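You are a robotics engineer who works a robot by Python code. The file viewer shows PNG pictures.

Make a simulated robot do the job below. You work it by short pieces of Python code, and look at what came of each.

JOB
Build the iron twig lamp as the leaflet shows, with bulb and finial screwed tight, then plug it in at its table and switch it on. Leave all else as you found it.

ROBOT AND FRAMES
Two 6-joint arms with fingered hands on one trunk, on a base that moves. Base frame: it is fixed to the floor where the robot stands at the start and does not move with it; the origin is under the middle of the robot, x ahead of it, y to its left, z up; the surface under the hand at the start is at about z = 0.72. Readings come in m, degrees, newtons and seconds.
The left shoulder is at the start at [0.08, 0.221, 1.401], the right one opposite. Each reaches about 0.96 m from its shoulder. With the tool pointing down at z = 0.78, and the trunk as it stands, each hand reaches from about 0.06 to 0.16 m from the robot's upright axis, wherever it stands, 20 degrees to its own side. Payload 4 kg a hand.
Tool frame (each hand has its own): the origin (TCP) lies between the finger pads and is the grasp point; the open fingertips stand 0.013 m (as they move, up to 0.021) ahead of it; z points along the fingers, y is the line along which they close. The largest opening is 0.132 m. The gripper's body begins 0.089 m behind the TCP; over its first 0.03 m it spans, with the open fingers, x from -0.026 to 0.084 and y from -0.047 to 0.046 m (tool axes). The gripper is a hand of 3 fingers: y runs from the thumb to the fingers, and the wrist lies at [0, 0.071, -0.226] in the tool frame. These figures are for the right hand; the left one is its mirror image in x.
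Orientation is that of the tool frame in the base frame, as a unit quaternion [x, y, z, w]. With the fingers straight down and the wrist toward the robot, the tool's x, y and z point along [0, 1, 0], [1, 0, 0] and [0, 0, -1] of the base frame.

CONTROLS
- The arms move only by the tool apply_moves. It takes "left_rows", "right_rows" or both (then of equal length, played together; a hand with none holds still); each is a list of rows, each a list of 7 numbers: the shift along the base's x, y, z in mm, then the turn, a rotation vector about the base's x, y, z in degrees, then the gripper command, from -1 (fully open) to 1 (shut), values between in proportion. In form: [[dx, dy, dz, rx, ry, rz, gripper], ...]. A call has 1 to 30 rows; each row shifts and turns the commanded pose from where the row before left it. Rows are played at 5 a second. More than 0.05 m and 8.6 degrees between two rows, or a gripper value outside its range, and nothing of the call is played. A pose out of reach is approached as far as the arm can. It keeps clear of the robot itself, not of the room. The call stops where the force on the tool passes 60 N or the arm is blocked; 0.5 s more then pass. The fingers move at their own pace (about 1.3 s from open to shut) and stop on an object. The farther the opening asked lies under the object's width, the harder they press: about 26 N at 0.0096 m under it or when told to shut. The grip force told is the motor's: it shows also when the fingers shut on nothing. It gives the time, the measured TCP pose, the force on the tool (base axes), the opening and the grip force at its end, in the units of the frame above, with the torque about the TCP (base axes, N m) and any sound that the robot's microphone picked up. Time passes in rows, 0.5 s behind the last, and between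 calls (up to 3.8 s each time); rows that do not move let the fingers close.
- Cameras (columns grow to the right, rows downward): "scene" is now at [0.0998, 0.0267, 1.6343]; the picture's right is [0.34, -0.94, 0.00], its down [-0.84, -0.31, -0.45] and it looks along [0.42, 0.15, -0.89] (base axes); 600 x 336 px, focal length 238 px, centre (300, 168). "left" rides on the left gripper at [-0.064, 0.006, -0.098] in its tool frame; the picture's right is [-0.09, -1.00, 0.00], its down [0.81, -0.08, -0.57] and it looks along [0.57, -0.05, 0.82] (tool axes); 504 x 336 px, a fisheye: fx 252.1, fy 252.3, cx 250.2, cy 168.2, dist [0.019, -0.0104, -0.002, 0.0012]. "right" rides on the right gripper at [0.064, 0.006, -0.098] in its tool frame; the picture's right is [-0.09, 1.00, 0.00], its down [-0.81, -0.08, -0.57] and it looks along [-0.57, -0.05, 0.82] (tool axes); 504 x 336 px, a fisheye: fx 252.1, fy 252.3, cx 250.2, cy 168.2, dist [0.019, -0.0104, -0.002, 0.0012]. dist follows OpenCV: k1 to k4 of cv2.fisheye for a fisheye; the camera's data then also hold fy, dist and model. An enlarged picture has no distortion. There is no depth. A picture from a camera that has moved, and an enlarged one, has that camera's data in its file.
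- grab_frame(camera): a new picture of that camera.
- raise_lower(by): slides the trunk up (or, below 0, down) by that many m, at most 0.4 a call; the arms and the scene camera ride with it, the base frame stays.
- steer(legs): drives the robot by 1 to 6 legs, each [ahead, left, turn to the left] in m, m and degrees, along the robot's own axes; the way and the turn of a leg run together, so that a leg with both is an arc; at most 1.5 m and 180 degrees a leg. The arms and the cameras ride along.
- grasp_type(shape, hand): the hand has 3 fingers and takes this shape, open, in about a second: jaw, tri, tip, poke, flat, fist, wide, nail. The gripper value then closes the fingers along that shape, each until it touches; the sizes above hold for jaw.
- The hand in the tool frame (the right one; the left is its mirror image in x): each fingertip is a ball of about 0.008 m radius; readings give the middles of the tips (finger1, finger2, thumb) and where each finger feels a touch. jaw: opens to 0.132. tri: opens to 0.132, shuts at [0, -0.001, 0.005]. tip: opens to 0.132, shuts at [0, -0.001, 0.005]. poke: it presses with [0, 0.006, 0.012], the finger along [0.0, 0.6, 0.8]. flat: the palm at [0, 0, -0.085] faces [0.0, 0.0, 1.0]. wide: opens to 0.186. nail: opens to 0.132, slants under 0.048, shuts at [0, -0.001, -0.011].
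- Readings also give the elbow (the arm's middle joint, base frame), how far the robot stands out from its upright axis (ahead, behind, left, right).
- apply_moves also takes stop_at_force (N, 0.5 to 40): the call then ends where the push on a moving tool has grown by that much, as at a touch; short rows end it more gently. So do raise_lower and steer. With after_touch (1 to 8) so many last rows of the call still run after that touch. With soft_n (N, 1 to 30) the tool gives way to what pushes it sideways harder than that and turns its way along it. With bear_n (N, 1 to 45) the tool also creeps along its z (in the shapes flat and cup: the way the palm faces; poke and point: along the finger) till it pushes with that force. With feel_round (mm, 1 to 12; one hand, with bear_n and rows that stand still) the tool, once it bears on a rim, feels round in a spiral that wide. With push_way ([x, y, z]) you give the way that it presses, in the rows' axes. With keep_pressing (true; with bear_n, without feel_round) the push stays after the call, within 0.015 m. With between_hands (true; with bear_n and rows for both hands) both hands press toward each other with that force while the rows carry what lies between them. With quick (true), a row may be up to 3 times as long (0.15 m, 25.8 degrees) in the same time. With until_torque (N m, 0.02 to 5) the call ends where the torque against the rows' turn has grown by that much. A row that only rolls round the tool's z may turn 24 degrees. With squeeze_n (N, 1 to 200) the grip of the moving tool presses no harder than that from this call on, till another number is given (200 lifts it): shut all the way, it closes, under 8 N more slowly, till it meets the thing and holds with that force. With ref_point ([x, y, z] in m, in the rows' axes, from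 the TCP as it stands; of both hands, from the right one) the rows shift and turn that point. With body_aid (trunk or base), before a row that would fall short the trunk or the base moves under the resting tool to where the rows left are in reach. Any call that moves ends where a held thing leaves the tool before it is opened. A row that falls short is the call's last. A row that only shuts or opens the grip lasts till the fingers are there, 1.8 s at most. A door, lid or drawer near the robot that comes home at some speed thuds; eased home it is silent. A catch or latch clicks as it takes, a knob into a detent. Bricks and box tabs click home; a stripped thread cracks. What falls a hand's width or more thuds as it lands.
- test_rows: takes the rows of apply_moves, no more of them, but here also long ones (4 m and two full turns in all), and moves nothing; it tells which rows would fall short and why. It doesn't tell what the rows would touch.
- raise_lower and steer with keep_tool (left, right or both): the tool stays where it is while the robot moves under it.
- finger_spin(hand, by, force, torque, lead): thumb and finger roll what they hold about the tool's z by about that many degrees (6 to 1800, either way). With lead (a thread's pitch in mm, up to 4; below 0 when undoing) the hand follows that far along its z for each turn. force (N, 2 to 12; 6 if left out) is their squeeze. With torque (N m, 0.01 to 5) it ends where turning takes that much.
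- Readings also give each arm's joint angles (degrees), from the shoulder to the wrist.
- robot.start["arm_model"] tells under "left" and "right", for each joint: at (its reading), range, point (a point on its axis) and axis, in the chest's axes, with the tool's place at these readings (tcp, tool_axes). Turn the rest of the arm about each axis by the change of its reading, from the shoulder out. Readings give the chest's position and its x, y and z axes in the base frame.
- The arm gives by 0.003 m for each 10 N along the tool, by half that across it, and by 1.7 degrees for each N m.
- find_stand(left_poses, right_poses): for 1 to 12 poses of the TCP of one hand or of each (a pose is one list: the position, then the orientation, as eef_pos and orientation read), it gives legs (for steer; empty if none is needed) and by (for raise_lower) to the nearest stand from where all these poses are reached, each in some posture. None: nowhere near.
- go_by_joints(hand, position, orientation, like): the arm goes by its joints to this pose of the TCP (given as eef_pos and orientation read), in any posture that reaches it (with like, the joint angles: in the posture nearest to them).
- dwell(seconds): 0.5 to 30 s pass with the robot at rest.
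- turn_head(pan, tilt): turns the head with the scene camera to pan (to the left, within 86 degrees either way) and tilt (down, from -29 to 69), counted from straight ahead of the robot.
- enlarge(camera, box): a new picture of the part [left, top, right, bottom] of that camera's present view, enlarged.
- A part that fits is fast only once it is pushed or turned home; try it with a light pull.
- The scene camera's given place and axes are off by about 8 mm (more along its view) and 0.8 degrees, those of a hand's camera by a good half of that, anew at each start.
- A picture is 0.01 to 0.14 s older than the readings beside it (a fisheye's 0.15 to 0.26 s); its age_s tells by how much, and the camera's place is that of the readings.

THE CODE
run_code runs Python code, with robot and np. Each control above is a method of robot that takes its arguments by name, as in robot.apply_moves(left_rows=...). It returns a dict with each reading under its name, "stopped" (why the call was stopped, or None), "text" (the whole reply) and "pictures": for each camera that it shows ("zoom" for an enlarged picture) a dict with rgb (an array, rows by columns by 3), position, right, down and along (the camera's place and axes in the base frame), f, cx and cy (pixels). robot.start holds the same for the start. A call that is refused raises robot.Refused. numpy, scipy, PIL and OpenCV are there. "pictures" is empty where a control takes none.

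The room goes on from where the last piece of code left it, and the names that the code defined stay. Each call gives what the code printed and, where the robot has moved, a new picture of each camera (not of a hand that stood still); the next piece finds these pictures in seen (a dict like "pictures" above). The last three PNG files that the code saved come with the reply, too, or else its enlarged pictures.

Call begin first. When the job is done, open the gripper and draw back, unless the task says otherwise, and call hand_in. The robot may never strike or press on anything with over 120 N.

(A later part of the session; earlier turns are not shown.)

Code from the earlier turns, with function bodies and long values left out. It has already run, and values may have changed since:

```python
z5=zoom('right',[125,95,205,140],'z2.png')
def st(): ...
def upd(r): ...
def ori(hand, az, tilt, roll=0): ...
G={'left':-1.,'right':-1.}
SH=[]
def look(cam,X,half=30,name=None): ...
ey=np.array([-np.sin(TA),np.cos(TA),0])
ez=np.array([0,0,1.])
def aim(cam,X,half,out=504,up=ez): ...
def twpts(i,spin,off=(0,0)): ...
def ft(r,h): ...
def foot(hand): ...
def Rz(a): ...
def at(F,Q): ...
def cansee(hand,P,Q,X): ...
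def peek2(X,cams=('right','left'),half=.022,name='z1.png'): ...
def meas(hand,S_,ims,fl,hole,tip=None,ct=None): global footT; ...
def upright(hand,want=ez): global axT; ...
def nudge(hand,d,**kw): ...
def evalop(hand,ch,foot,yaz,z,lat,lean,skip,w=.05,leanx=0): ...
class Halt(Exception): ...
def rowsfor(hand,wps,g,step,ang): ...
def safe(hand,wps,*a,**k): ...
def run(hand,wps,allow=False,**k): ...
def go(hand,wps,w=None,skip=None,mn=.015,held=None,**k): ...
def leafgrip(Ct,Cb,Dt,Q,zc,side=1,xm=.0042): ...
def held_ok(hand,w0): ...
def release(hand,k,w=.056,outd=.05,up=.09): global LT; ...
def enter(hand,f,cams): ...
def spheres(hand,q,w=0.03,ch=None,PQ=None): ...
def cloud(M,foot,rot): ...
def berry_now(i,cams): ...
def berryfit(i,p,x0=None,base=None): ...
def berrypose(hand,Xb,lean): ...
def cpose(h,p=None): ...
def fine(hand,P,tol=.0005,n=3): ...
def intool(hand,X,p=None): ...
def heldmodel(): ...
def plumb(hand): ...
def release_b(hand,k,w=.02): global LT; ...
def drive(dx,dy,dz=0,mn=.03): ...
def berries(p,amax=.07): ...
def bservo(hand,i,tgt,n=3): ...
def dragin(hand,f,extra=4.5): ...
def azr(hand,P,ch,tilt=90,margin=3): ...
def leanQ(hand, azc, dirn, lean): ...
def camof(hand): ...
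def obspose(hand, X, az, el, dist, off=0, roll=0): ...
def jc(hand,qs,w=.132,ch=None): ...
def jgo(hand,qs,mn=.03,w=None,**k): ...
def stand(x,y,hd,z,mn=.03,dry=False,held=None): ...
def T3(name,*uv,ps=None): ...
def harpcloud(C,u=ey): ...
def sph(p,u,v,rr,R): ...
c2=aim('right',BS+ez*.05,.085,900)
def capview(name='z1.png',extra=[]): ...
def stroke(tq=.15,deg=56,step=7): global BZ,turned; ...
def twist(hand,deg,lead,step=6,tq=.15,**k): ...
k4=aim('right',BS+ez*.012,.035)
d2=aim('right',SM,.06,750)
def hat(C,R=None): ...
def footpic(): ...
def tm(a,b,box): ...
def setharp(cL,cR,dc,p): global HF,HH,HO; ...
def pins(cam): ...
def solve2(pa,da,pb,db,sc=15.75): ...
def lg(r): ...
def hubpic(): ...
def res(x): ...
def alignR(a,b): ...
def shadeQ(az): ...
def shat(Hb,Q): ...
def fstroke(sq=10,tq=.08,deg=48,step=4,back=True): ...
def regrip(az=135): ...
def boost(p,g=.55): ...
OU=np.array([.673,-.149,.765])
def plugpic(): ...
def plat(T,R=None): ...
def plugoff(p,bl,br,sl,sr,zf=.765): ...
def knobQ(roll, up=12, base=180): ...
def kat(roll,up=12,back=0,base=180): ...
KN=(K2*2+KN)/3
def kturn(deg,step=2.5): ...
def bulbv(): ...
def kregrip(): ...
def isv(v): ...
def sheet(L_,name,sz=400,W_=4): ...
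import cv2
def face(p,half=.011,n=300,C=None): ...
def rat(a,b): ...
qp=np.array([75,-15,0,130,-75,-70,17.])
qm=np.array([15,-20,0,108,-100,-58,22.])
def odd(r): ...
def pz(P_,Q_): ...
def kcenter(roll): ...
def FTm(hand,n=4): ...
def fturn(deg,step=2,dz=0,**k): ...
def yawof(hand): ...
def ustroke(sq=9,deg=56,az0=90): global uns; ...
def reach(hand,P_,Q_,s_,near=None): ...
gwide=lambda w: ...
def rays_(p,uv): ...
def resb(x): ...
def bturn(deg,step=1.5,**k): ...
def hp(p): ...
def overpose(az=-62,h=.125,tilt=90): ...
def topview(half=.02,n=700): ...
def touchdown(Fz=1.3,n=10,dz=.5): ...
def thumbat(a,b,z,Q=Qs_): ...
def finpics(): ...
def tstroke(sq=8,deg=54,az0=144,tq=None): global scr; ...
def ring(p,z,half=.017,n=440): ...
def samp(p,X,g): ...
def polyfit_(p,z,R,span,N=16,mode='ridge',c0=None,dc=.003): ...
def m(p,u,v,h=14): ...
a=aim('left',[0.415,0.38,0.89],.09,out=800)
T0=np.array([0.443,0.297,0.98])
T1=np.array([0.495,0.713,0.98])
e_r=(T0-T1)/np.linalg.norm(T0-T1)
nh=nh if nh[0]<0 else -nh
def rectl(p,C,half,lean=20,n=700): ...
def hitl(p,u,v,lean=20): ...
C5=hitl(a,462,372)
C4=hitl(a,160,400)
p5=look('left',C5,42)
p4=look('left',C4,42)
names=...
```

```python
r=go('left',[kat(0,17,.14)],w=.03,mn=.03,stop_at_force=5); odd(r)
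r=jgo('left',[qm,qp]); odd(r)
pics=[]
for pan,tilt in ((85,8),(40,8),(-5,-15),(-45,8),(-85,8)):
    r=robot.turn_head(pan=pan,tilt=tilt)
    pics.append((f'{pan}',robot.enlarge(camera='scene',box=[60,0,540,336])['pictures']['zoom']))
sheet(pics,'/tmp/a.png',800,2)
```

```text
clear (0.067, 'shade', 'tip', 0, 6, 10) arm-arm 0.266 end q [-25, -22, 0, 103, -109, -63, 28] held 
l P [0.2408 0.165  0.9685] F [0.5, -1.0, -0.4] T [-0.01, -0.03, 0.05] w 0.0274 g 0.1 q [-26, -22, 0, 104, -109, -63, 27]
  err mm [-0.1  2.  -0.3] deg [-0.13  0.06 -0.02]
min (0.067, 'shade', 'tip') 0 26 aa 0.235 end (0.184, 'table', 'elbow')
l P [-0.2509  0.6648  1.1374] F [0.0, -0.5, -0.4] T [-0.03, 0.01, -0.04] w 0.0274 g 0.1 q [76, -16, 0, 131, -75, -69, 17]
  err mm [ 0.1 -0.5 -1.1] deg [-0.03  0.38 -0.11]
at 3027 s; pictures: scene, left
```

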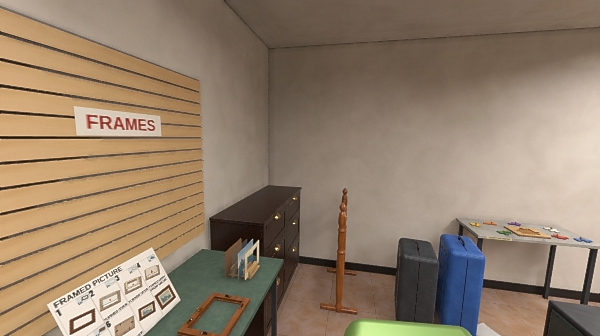

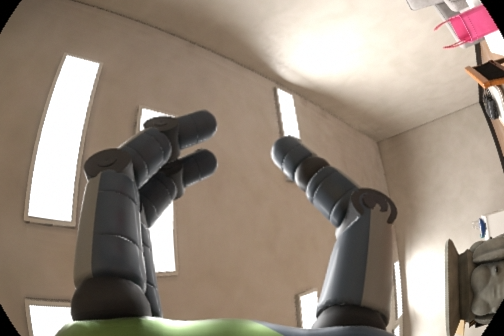

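View /tmp/a.png

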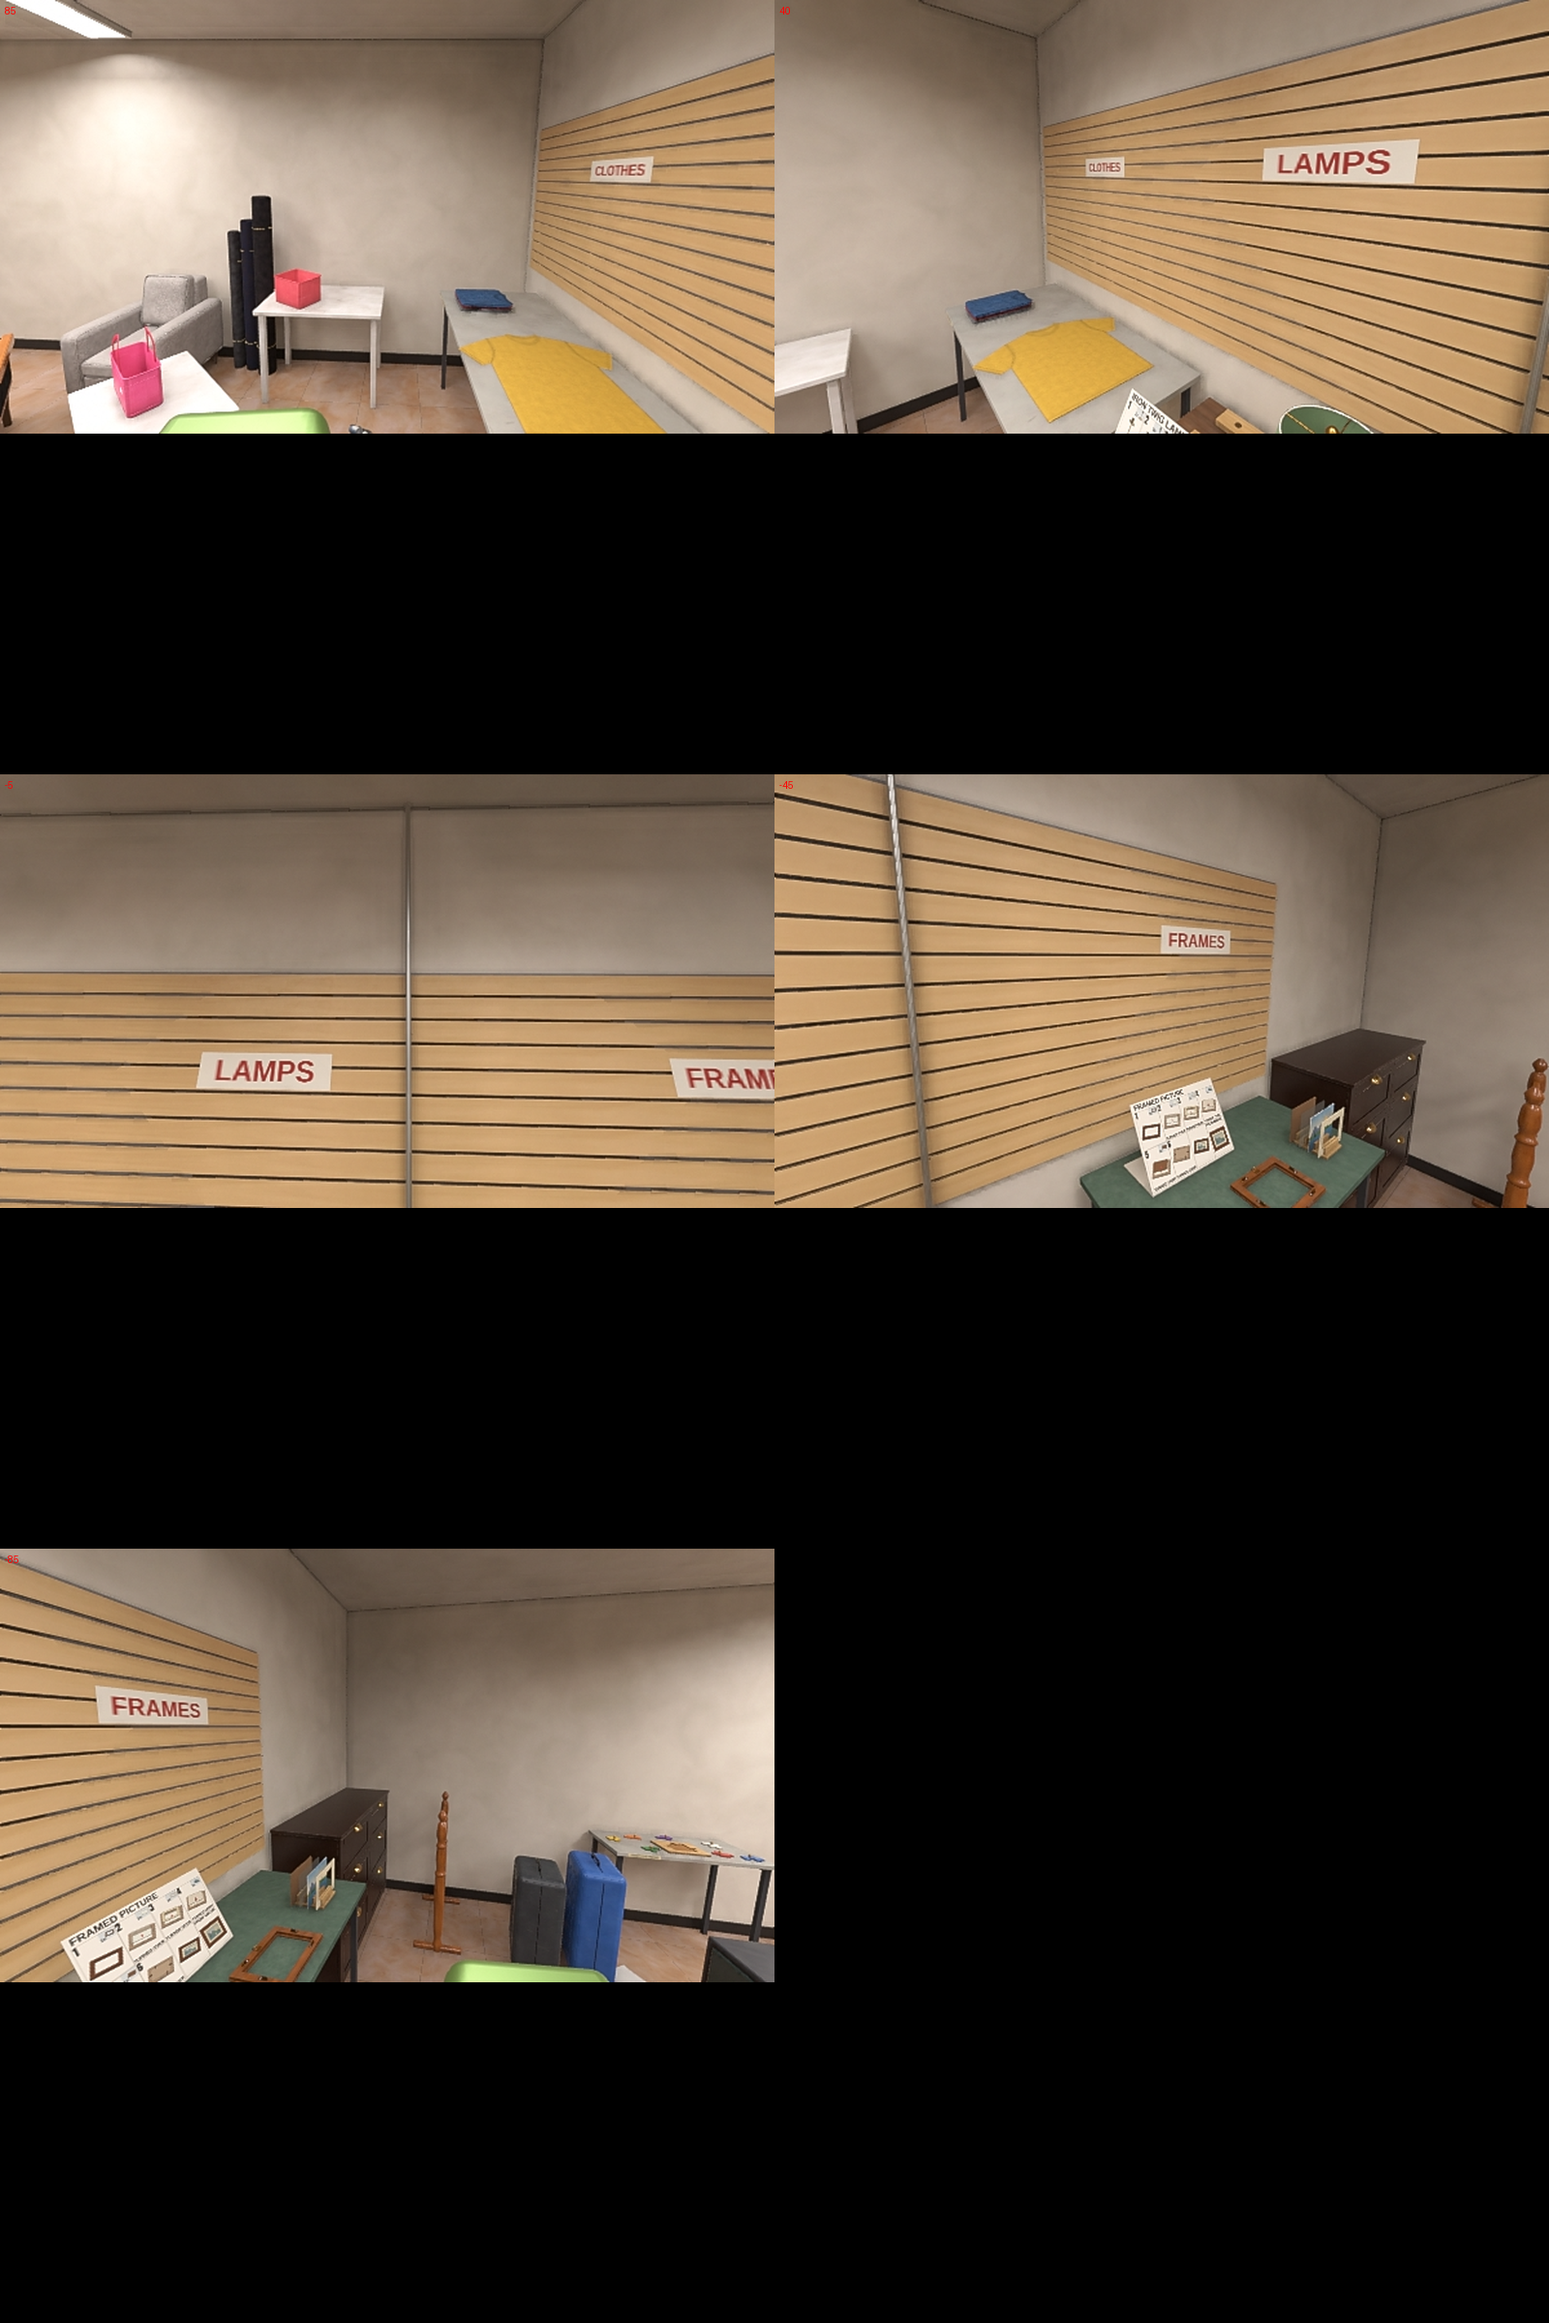

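```python
r=robot.turn_head(pan=10,tilt=45)
OUv=np.array(OU)
idx=[]
for i,p in enumerate(SH):
    try:
        o=np.array(p['position']);al=np.array(p['along']);
        for X in (OUv,OUv+[0,0,.03]):
            d=X-o;L=np.linalg.norm(d)
            if L<.4 and d@al/L>.985 and p['f']>600: idx.append(i);break
    except Exception as e: pass
print(len(idx),idx)
sel=idx[:48]
sheet([(str(i),SH[i]) for i in sel],'/tmp/a.png',200,8)
```

```text
57 [893, 894, 908, 909, 910, 913, 914, 917, 918, 921, 922, 925, 926, 927, 928, 929, 930, 931, 932, 933, 934, 935, 936, 937, 938, 939, 940, 943, 944, 945, 946, 947, 948, 1024, 1038, 1039, 1042, 1043, 1044, 1045, 1048, 1049, 1052, 1053, 1054, 1055, 1056, 1057, 1233, 1234, 1235, 1236, 1237, 1238, 1239, 1240, 1242]
at 3029 s; pictures: scene, a.png
```

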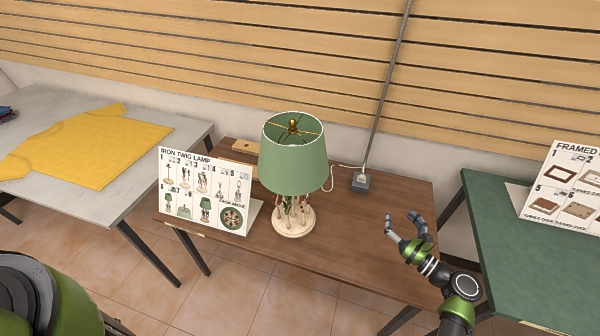

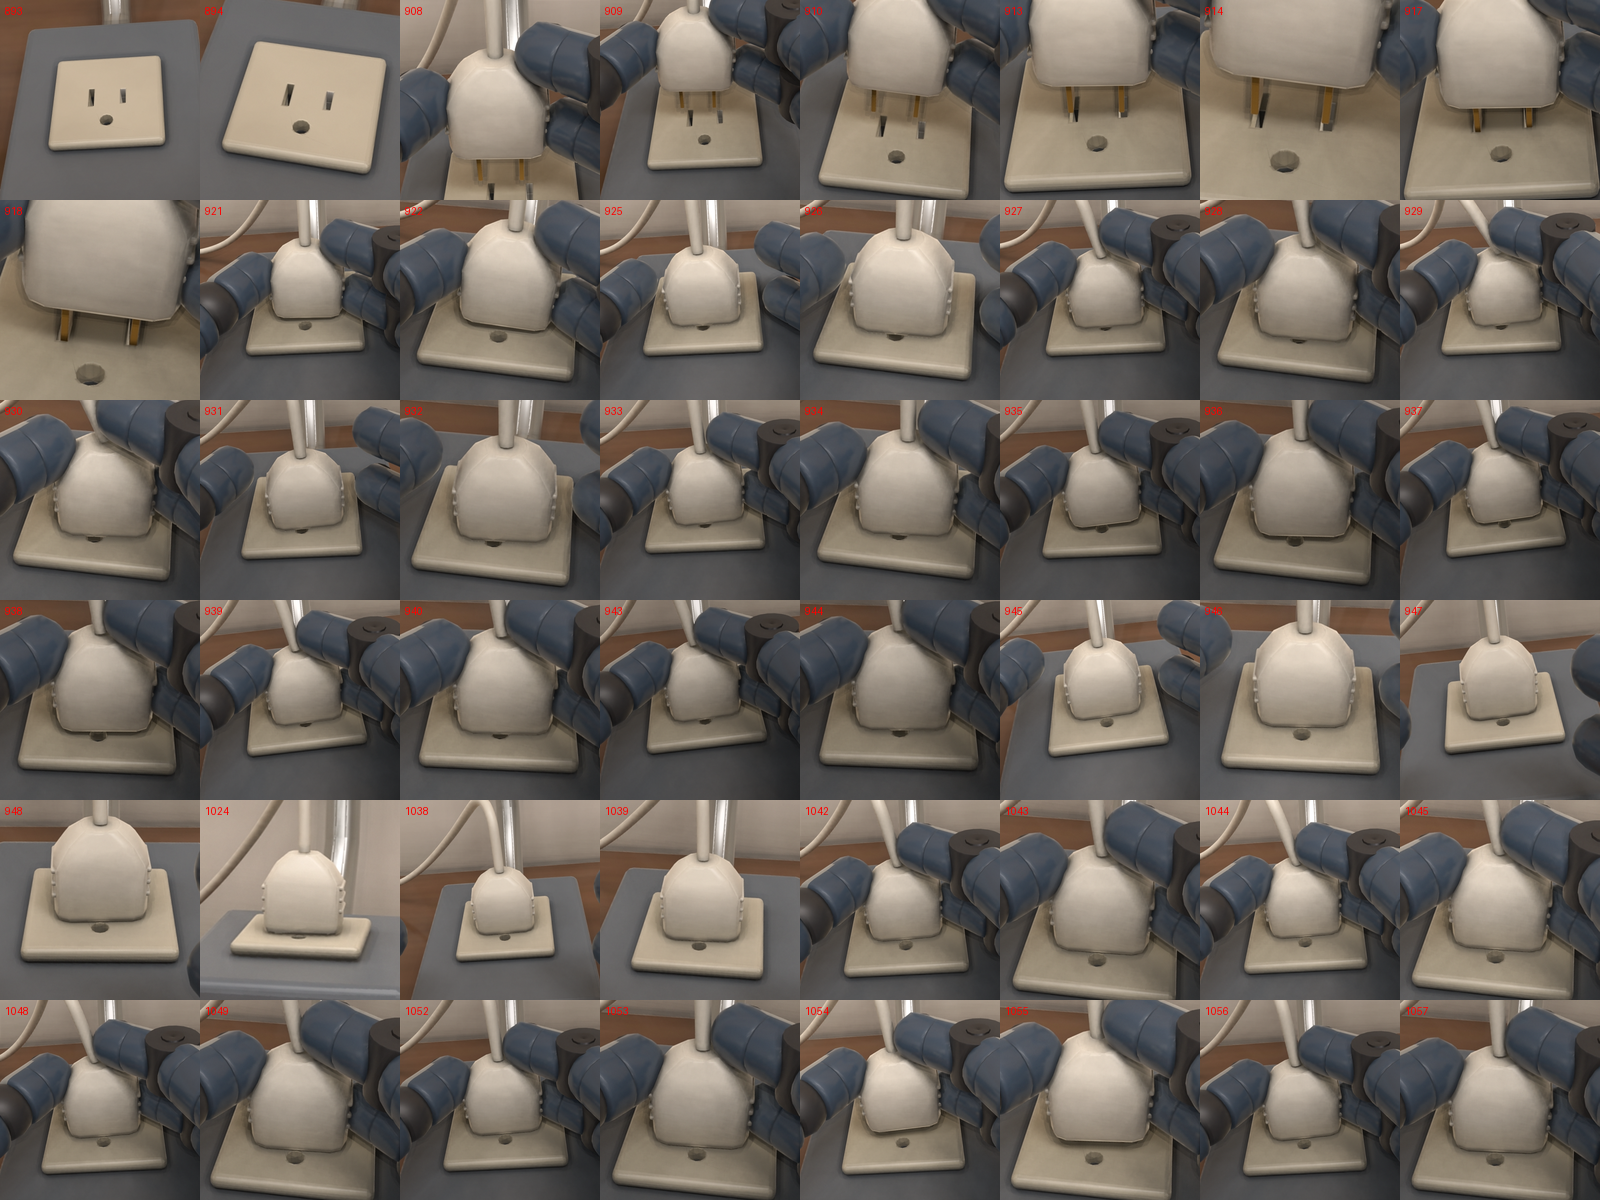

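```python
print(z5['position'].round(3),z5['right'].round(2),z5['down'].round(2),z5['along'].round(2),z5['f'],z5['rgb'].shape)
sheet([(str(i),SH[i]) for i in range(880,916)],'/tmp/b.png',200,9)
def cr(p,u0,v0,u1,v1):
    H,W=p['rgb'].shape[:2];return {'rgb':np.asarray(p['rgb'])[int(v0*H):int(v1*H),int(u0*W):int(u1*W)]}
sheet([('z5',cr(z5,.2,.33,.5,.63)),('910',cr(SH[910],.2,.35,.7,.85)),('914',cr(SH[914],.15,.25,.8,.9)),('1235',SH[1235]),('1236',SH[1236]),('1238',SH[1238])],'/tmp/a.png',500,3)
```

```text
[0.672 0.083 1.082] [ 1.   -0.09 -0.  ] [-0.07 -0.81  0.58] [-0.05 -0.57 -0.82] 1346.6 (504, 504, 3)
at 3029 s; pictures: b.png, a.png
```

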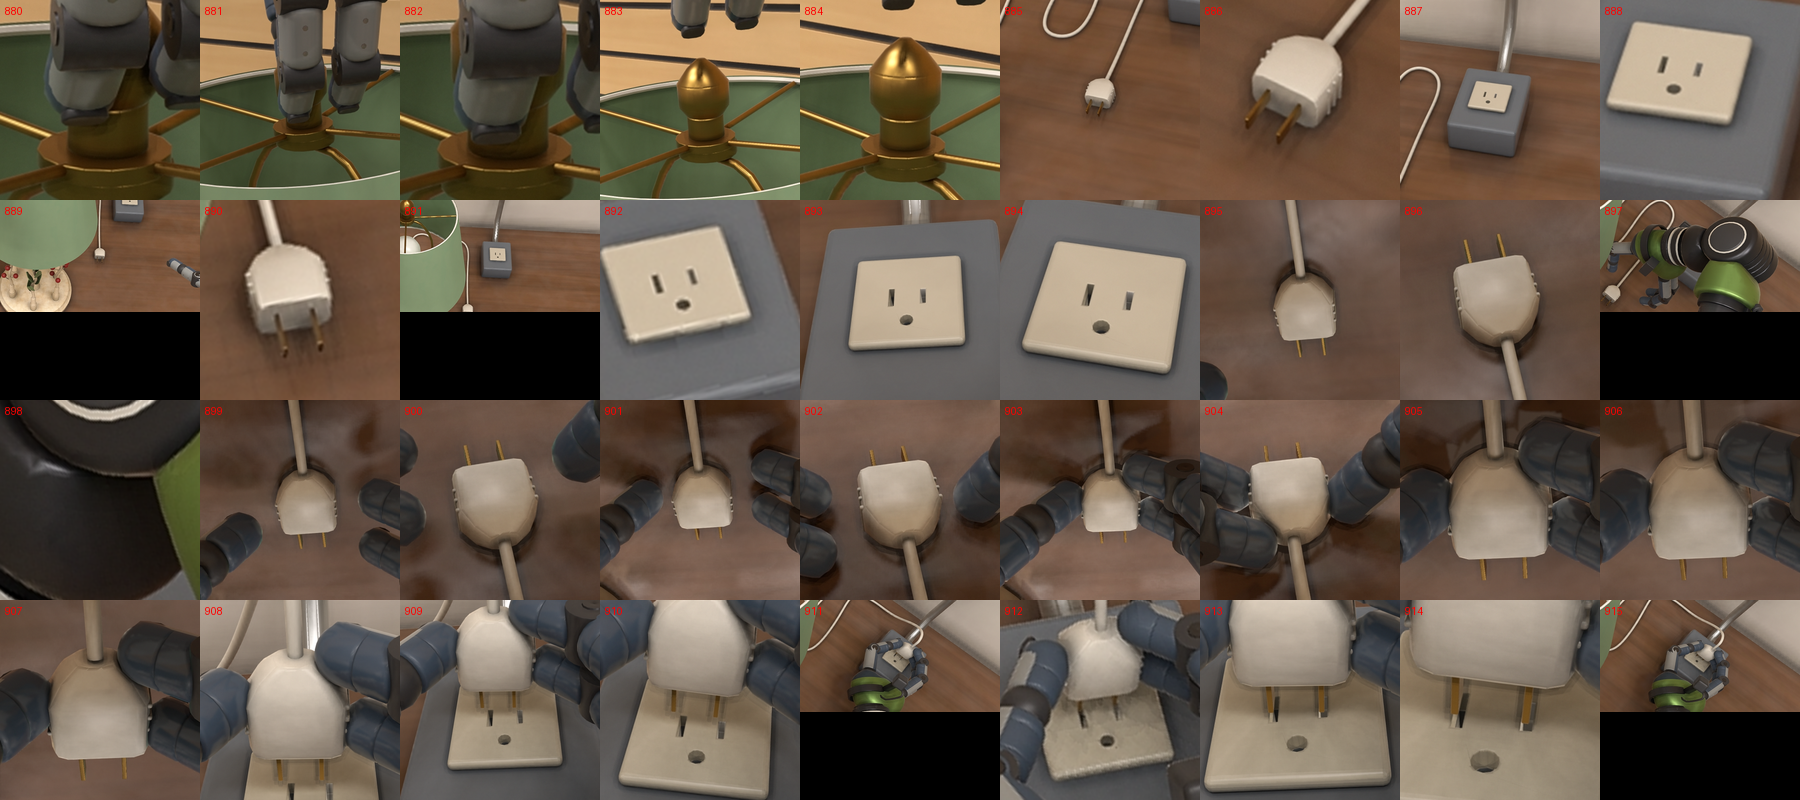

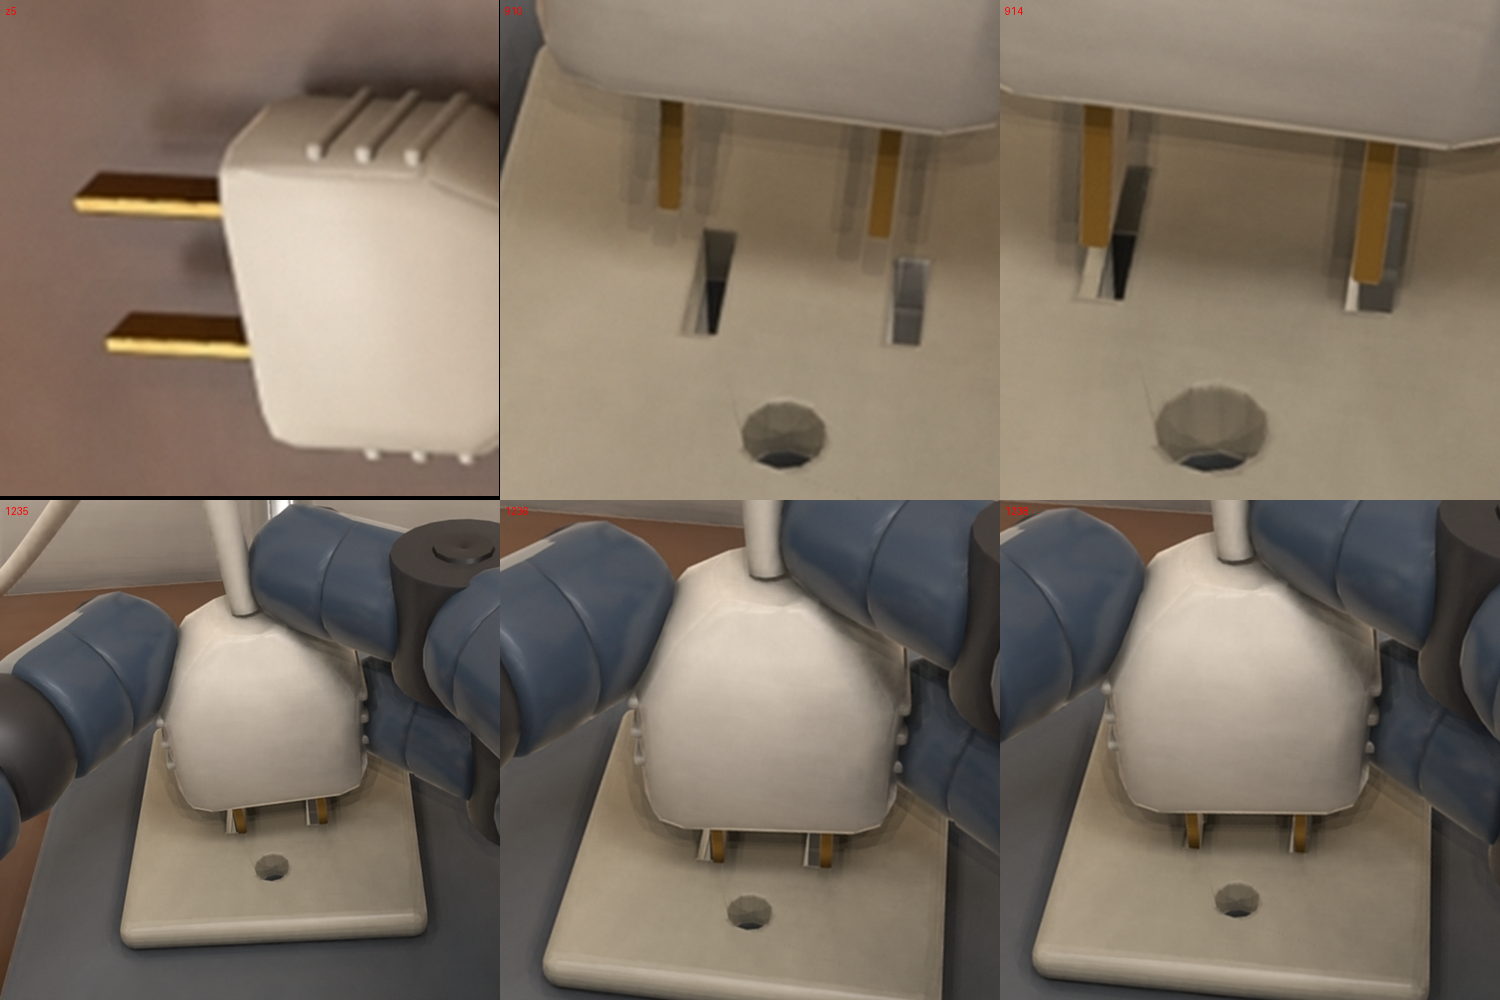

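```python
r=go('right',[(np.array([0.30,-0.18,0.99]),ori('right',35,-15))],w=.06,mn=.03,stop_at_force=5); odd(r)
AX=np.array([0.4197,0.137,0.0])
a1_=aim('right',AX+[0,0,.87],.17,out=600)
a2_=aim('right',AX+[0,0,1.0],.06,out=600)
a3_=aim('scene',AX+[0,0,1.2],.06,out=600)
a4_=aim('scene',np.array(OU),.06,out=600)
a5_=aim('scene',AX+[0,0,.78],.12,out=600)
a6_=aim('scene',AX+[0,0,1.0],.3,out=600)
sheet([('twigs',a1_),('socket',a2_),('finial',a3_),('plug',a4_),('foot',a5_),('all',a6_)],'/tmp/a.png',520,3)
```

```text
clear (0.154, 'table', 'wrist', 0, 7, 7) arm-arm 0.233 end q [21, 0, 0, 89, 101, -98, -9] held 
r P [ 0.2998 -0.1812  0.9888] F [-0.5, 0.6, -0.6] T [0.03, 0.0, -0.03] w 0.0566 g 0.1 q [22, 0, 0, 89, 102, -98, -9]
  err mm [-0.2 -1.2 -1.2] deg [ 0.24  0.26 -0.18]
at 3032 s; pictures: scene, right, a.png
```

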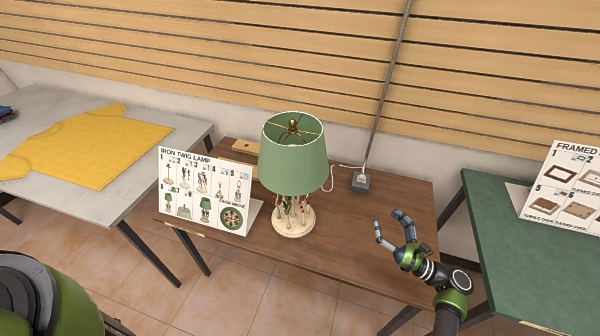

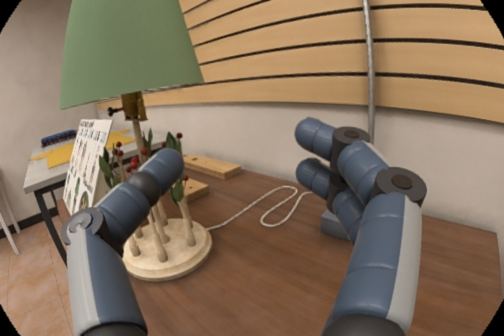

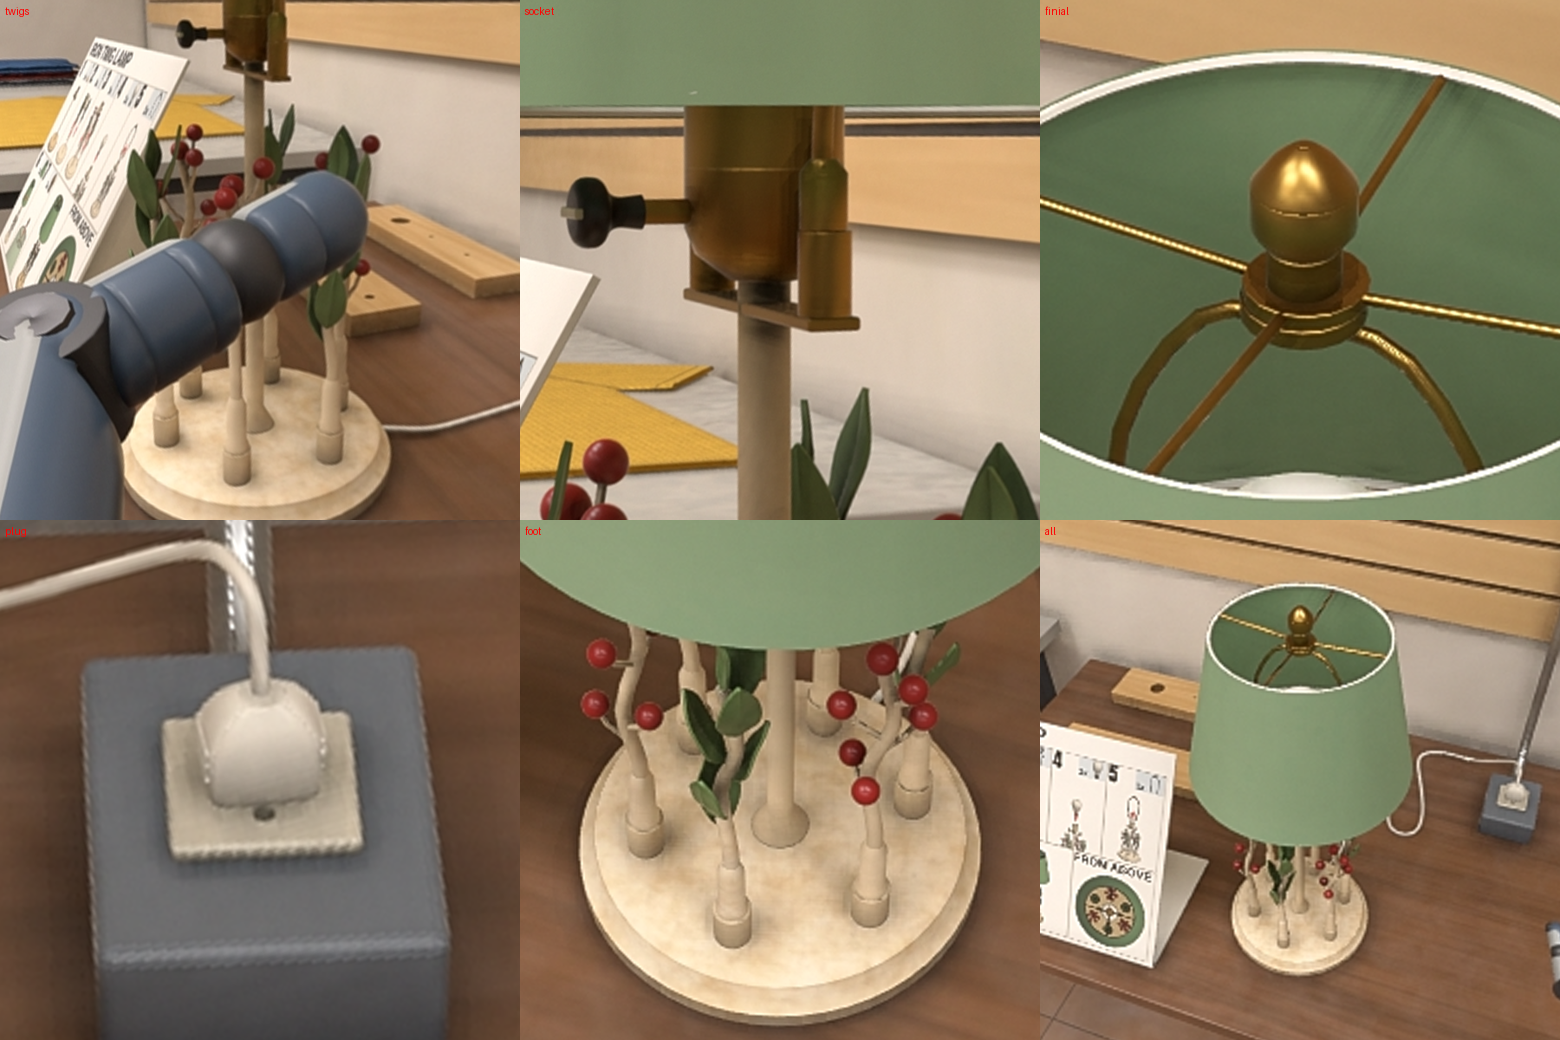

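```python
idx=[]
for i,p in enumerate(SH):
    if i<940 or i>1245: continue
    try:
        o=np.array(p['position']);al=np.array(p['along']);d=KN-o;L=np.linalg.norm(d)
        if L<.2 and d@al/L>.9995 and p['f']>600 and p.get('cam')=='left': idx.append(i)
    except Exception as e: pass
print(len(idx),idx)
def rollof(p):
    d=np.array(p['position'])-KN;return round(np.degrees(np.arctan2(d@ey,-d@ez)))
sheet([(f'{i} cam {rollof(SH[i])}',face(SH[i],half=.016)) for i in idx[:56]],'/tmp/a.png',200,8)
```

```text
29 [962, 966, 970, 972, 974, 976, 980, 982, 984, 986, 988, 990, 998, 1000, 1002, 1004, 1034, 1035, 1036, 1037, 1061, 1063, 1065, 1067, 1069, 1071, 1073, 1075, 1077]
at 3032 s; pictures: a.png
```

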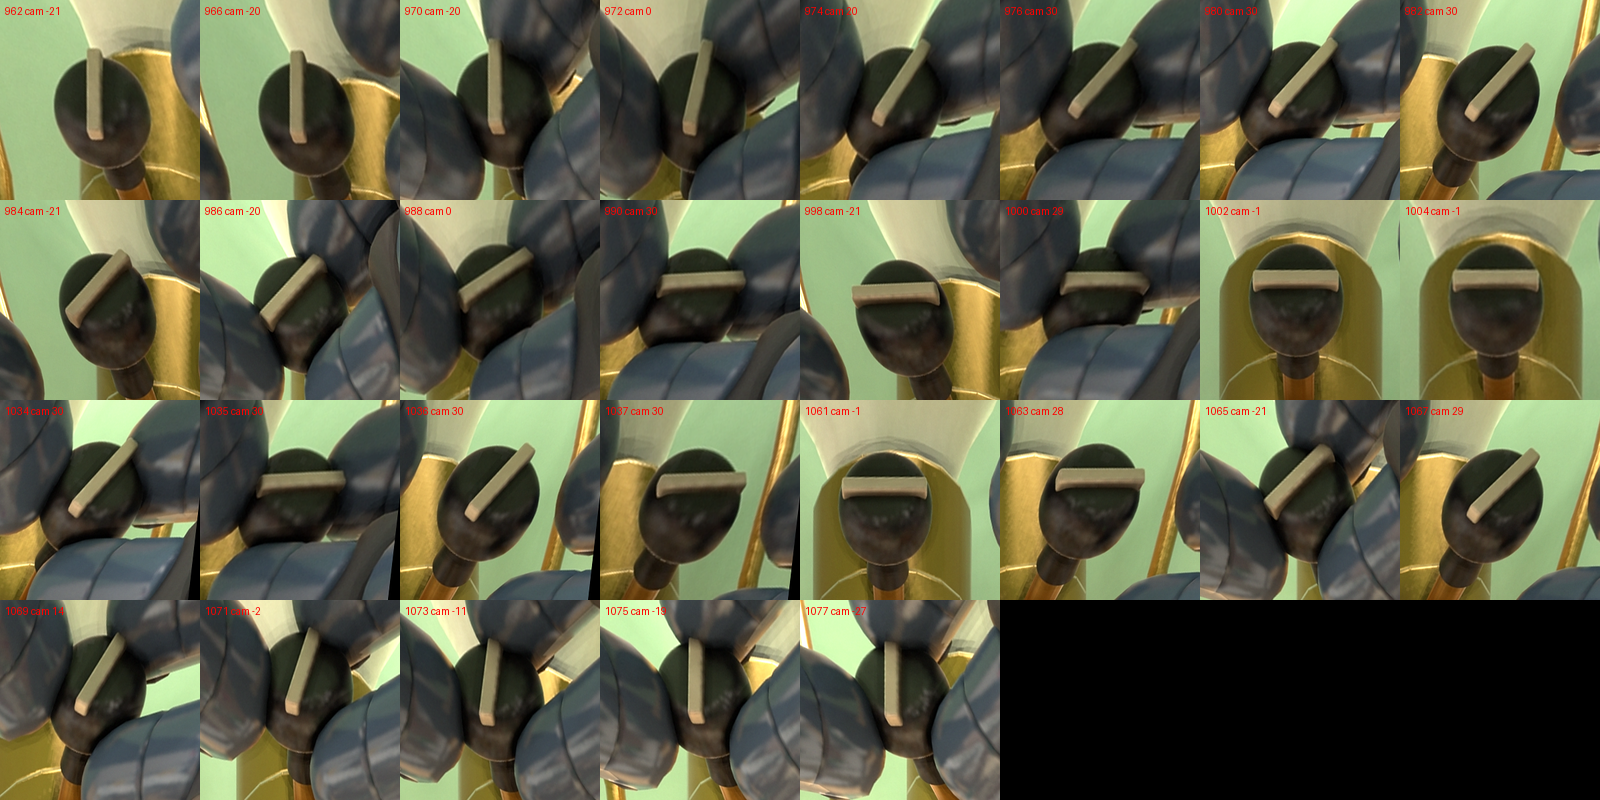

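```python
r=go('right',[(np.array([0.27,-0.27,0.99]),ori('right',15,0))],w=.132,mn=.03,stop_at_force=5); odd(r)
r=upd(robot.apply_moves(left_rows=[[0,0,0,0,0,0,-1]]*6,right_rows=[[0,0,0,0,0,0,-1]]*6)); odd(r)
G['left']=G['right']=-1
r=robot.dwell(seconds=5); odd(r)
print(r['left_width'],r['right_width'],r['left_contact_force'],r['right_contact_force'])
fin=robot.enlarge(camera='scene',box=[140,90,460,270])['pictures']['zoom']
k_=aim('right',KN+np.array([.03,0,0]),.05,out=600)
sheet([('lamp',fin),('knob',k_)],'/tmp/a.png',700,2)
```

```text
clear (0.16, 'table', 'wrist', 0, 1, 7) arm-arm 0.213 end q [33, -10, 0, 109, 90, -89, 9] held 
r P [ 0.2696 -0.2699  0.9905] F [0.6, 0.1, 0.2] T [0.03, -0.03, 0.03] w 0.0566 g 0.1 q [34, -10, 0, 109, 90, -89, 9]
  err mm [-0.4  0.1  0.5] deg [-0.06 -0.17  0.03]
0.132 0.1313 [0.1, -0.1, -0.2] [-0.4, 0.7, 0.4]
at 3043 s; pictures: scene, right, left, a.png
```

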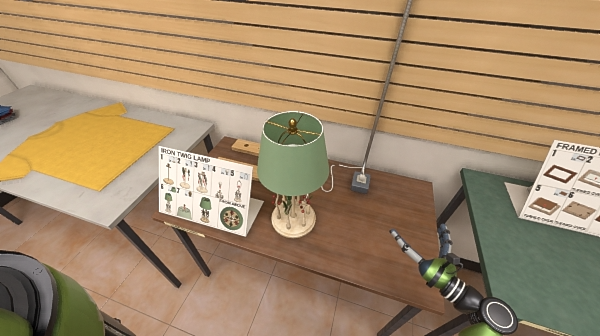

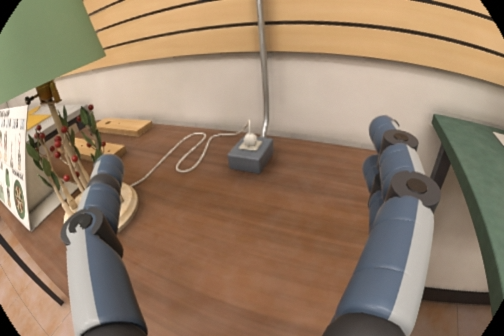

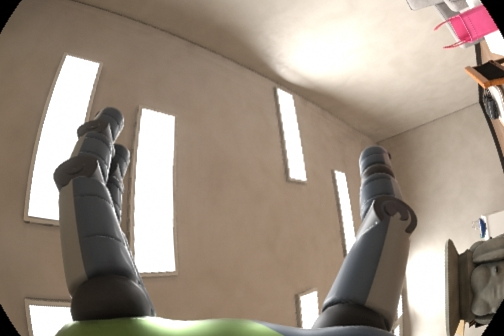

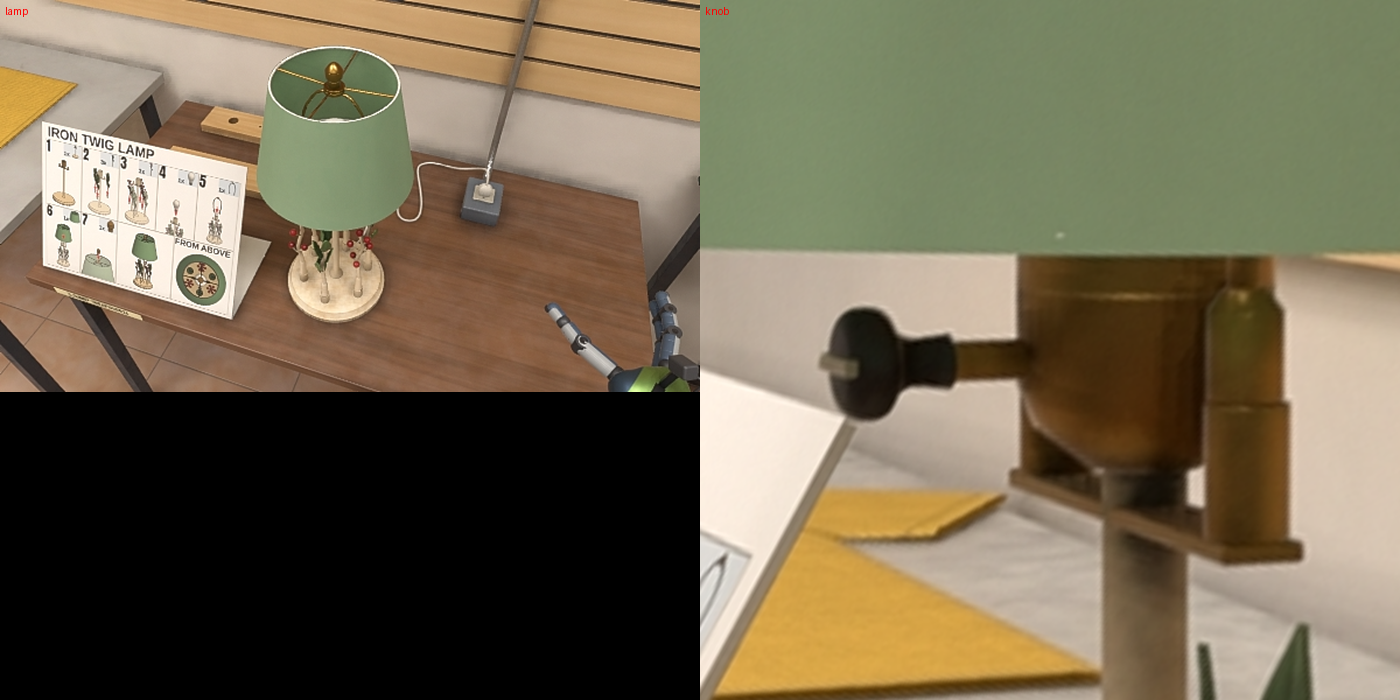

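Request:
hand_in()

```text
Handed in.
```

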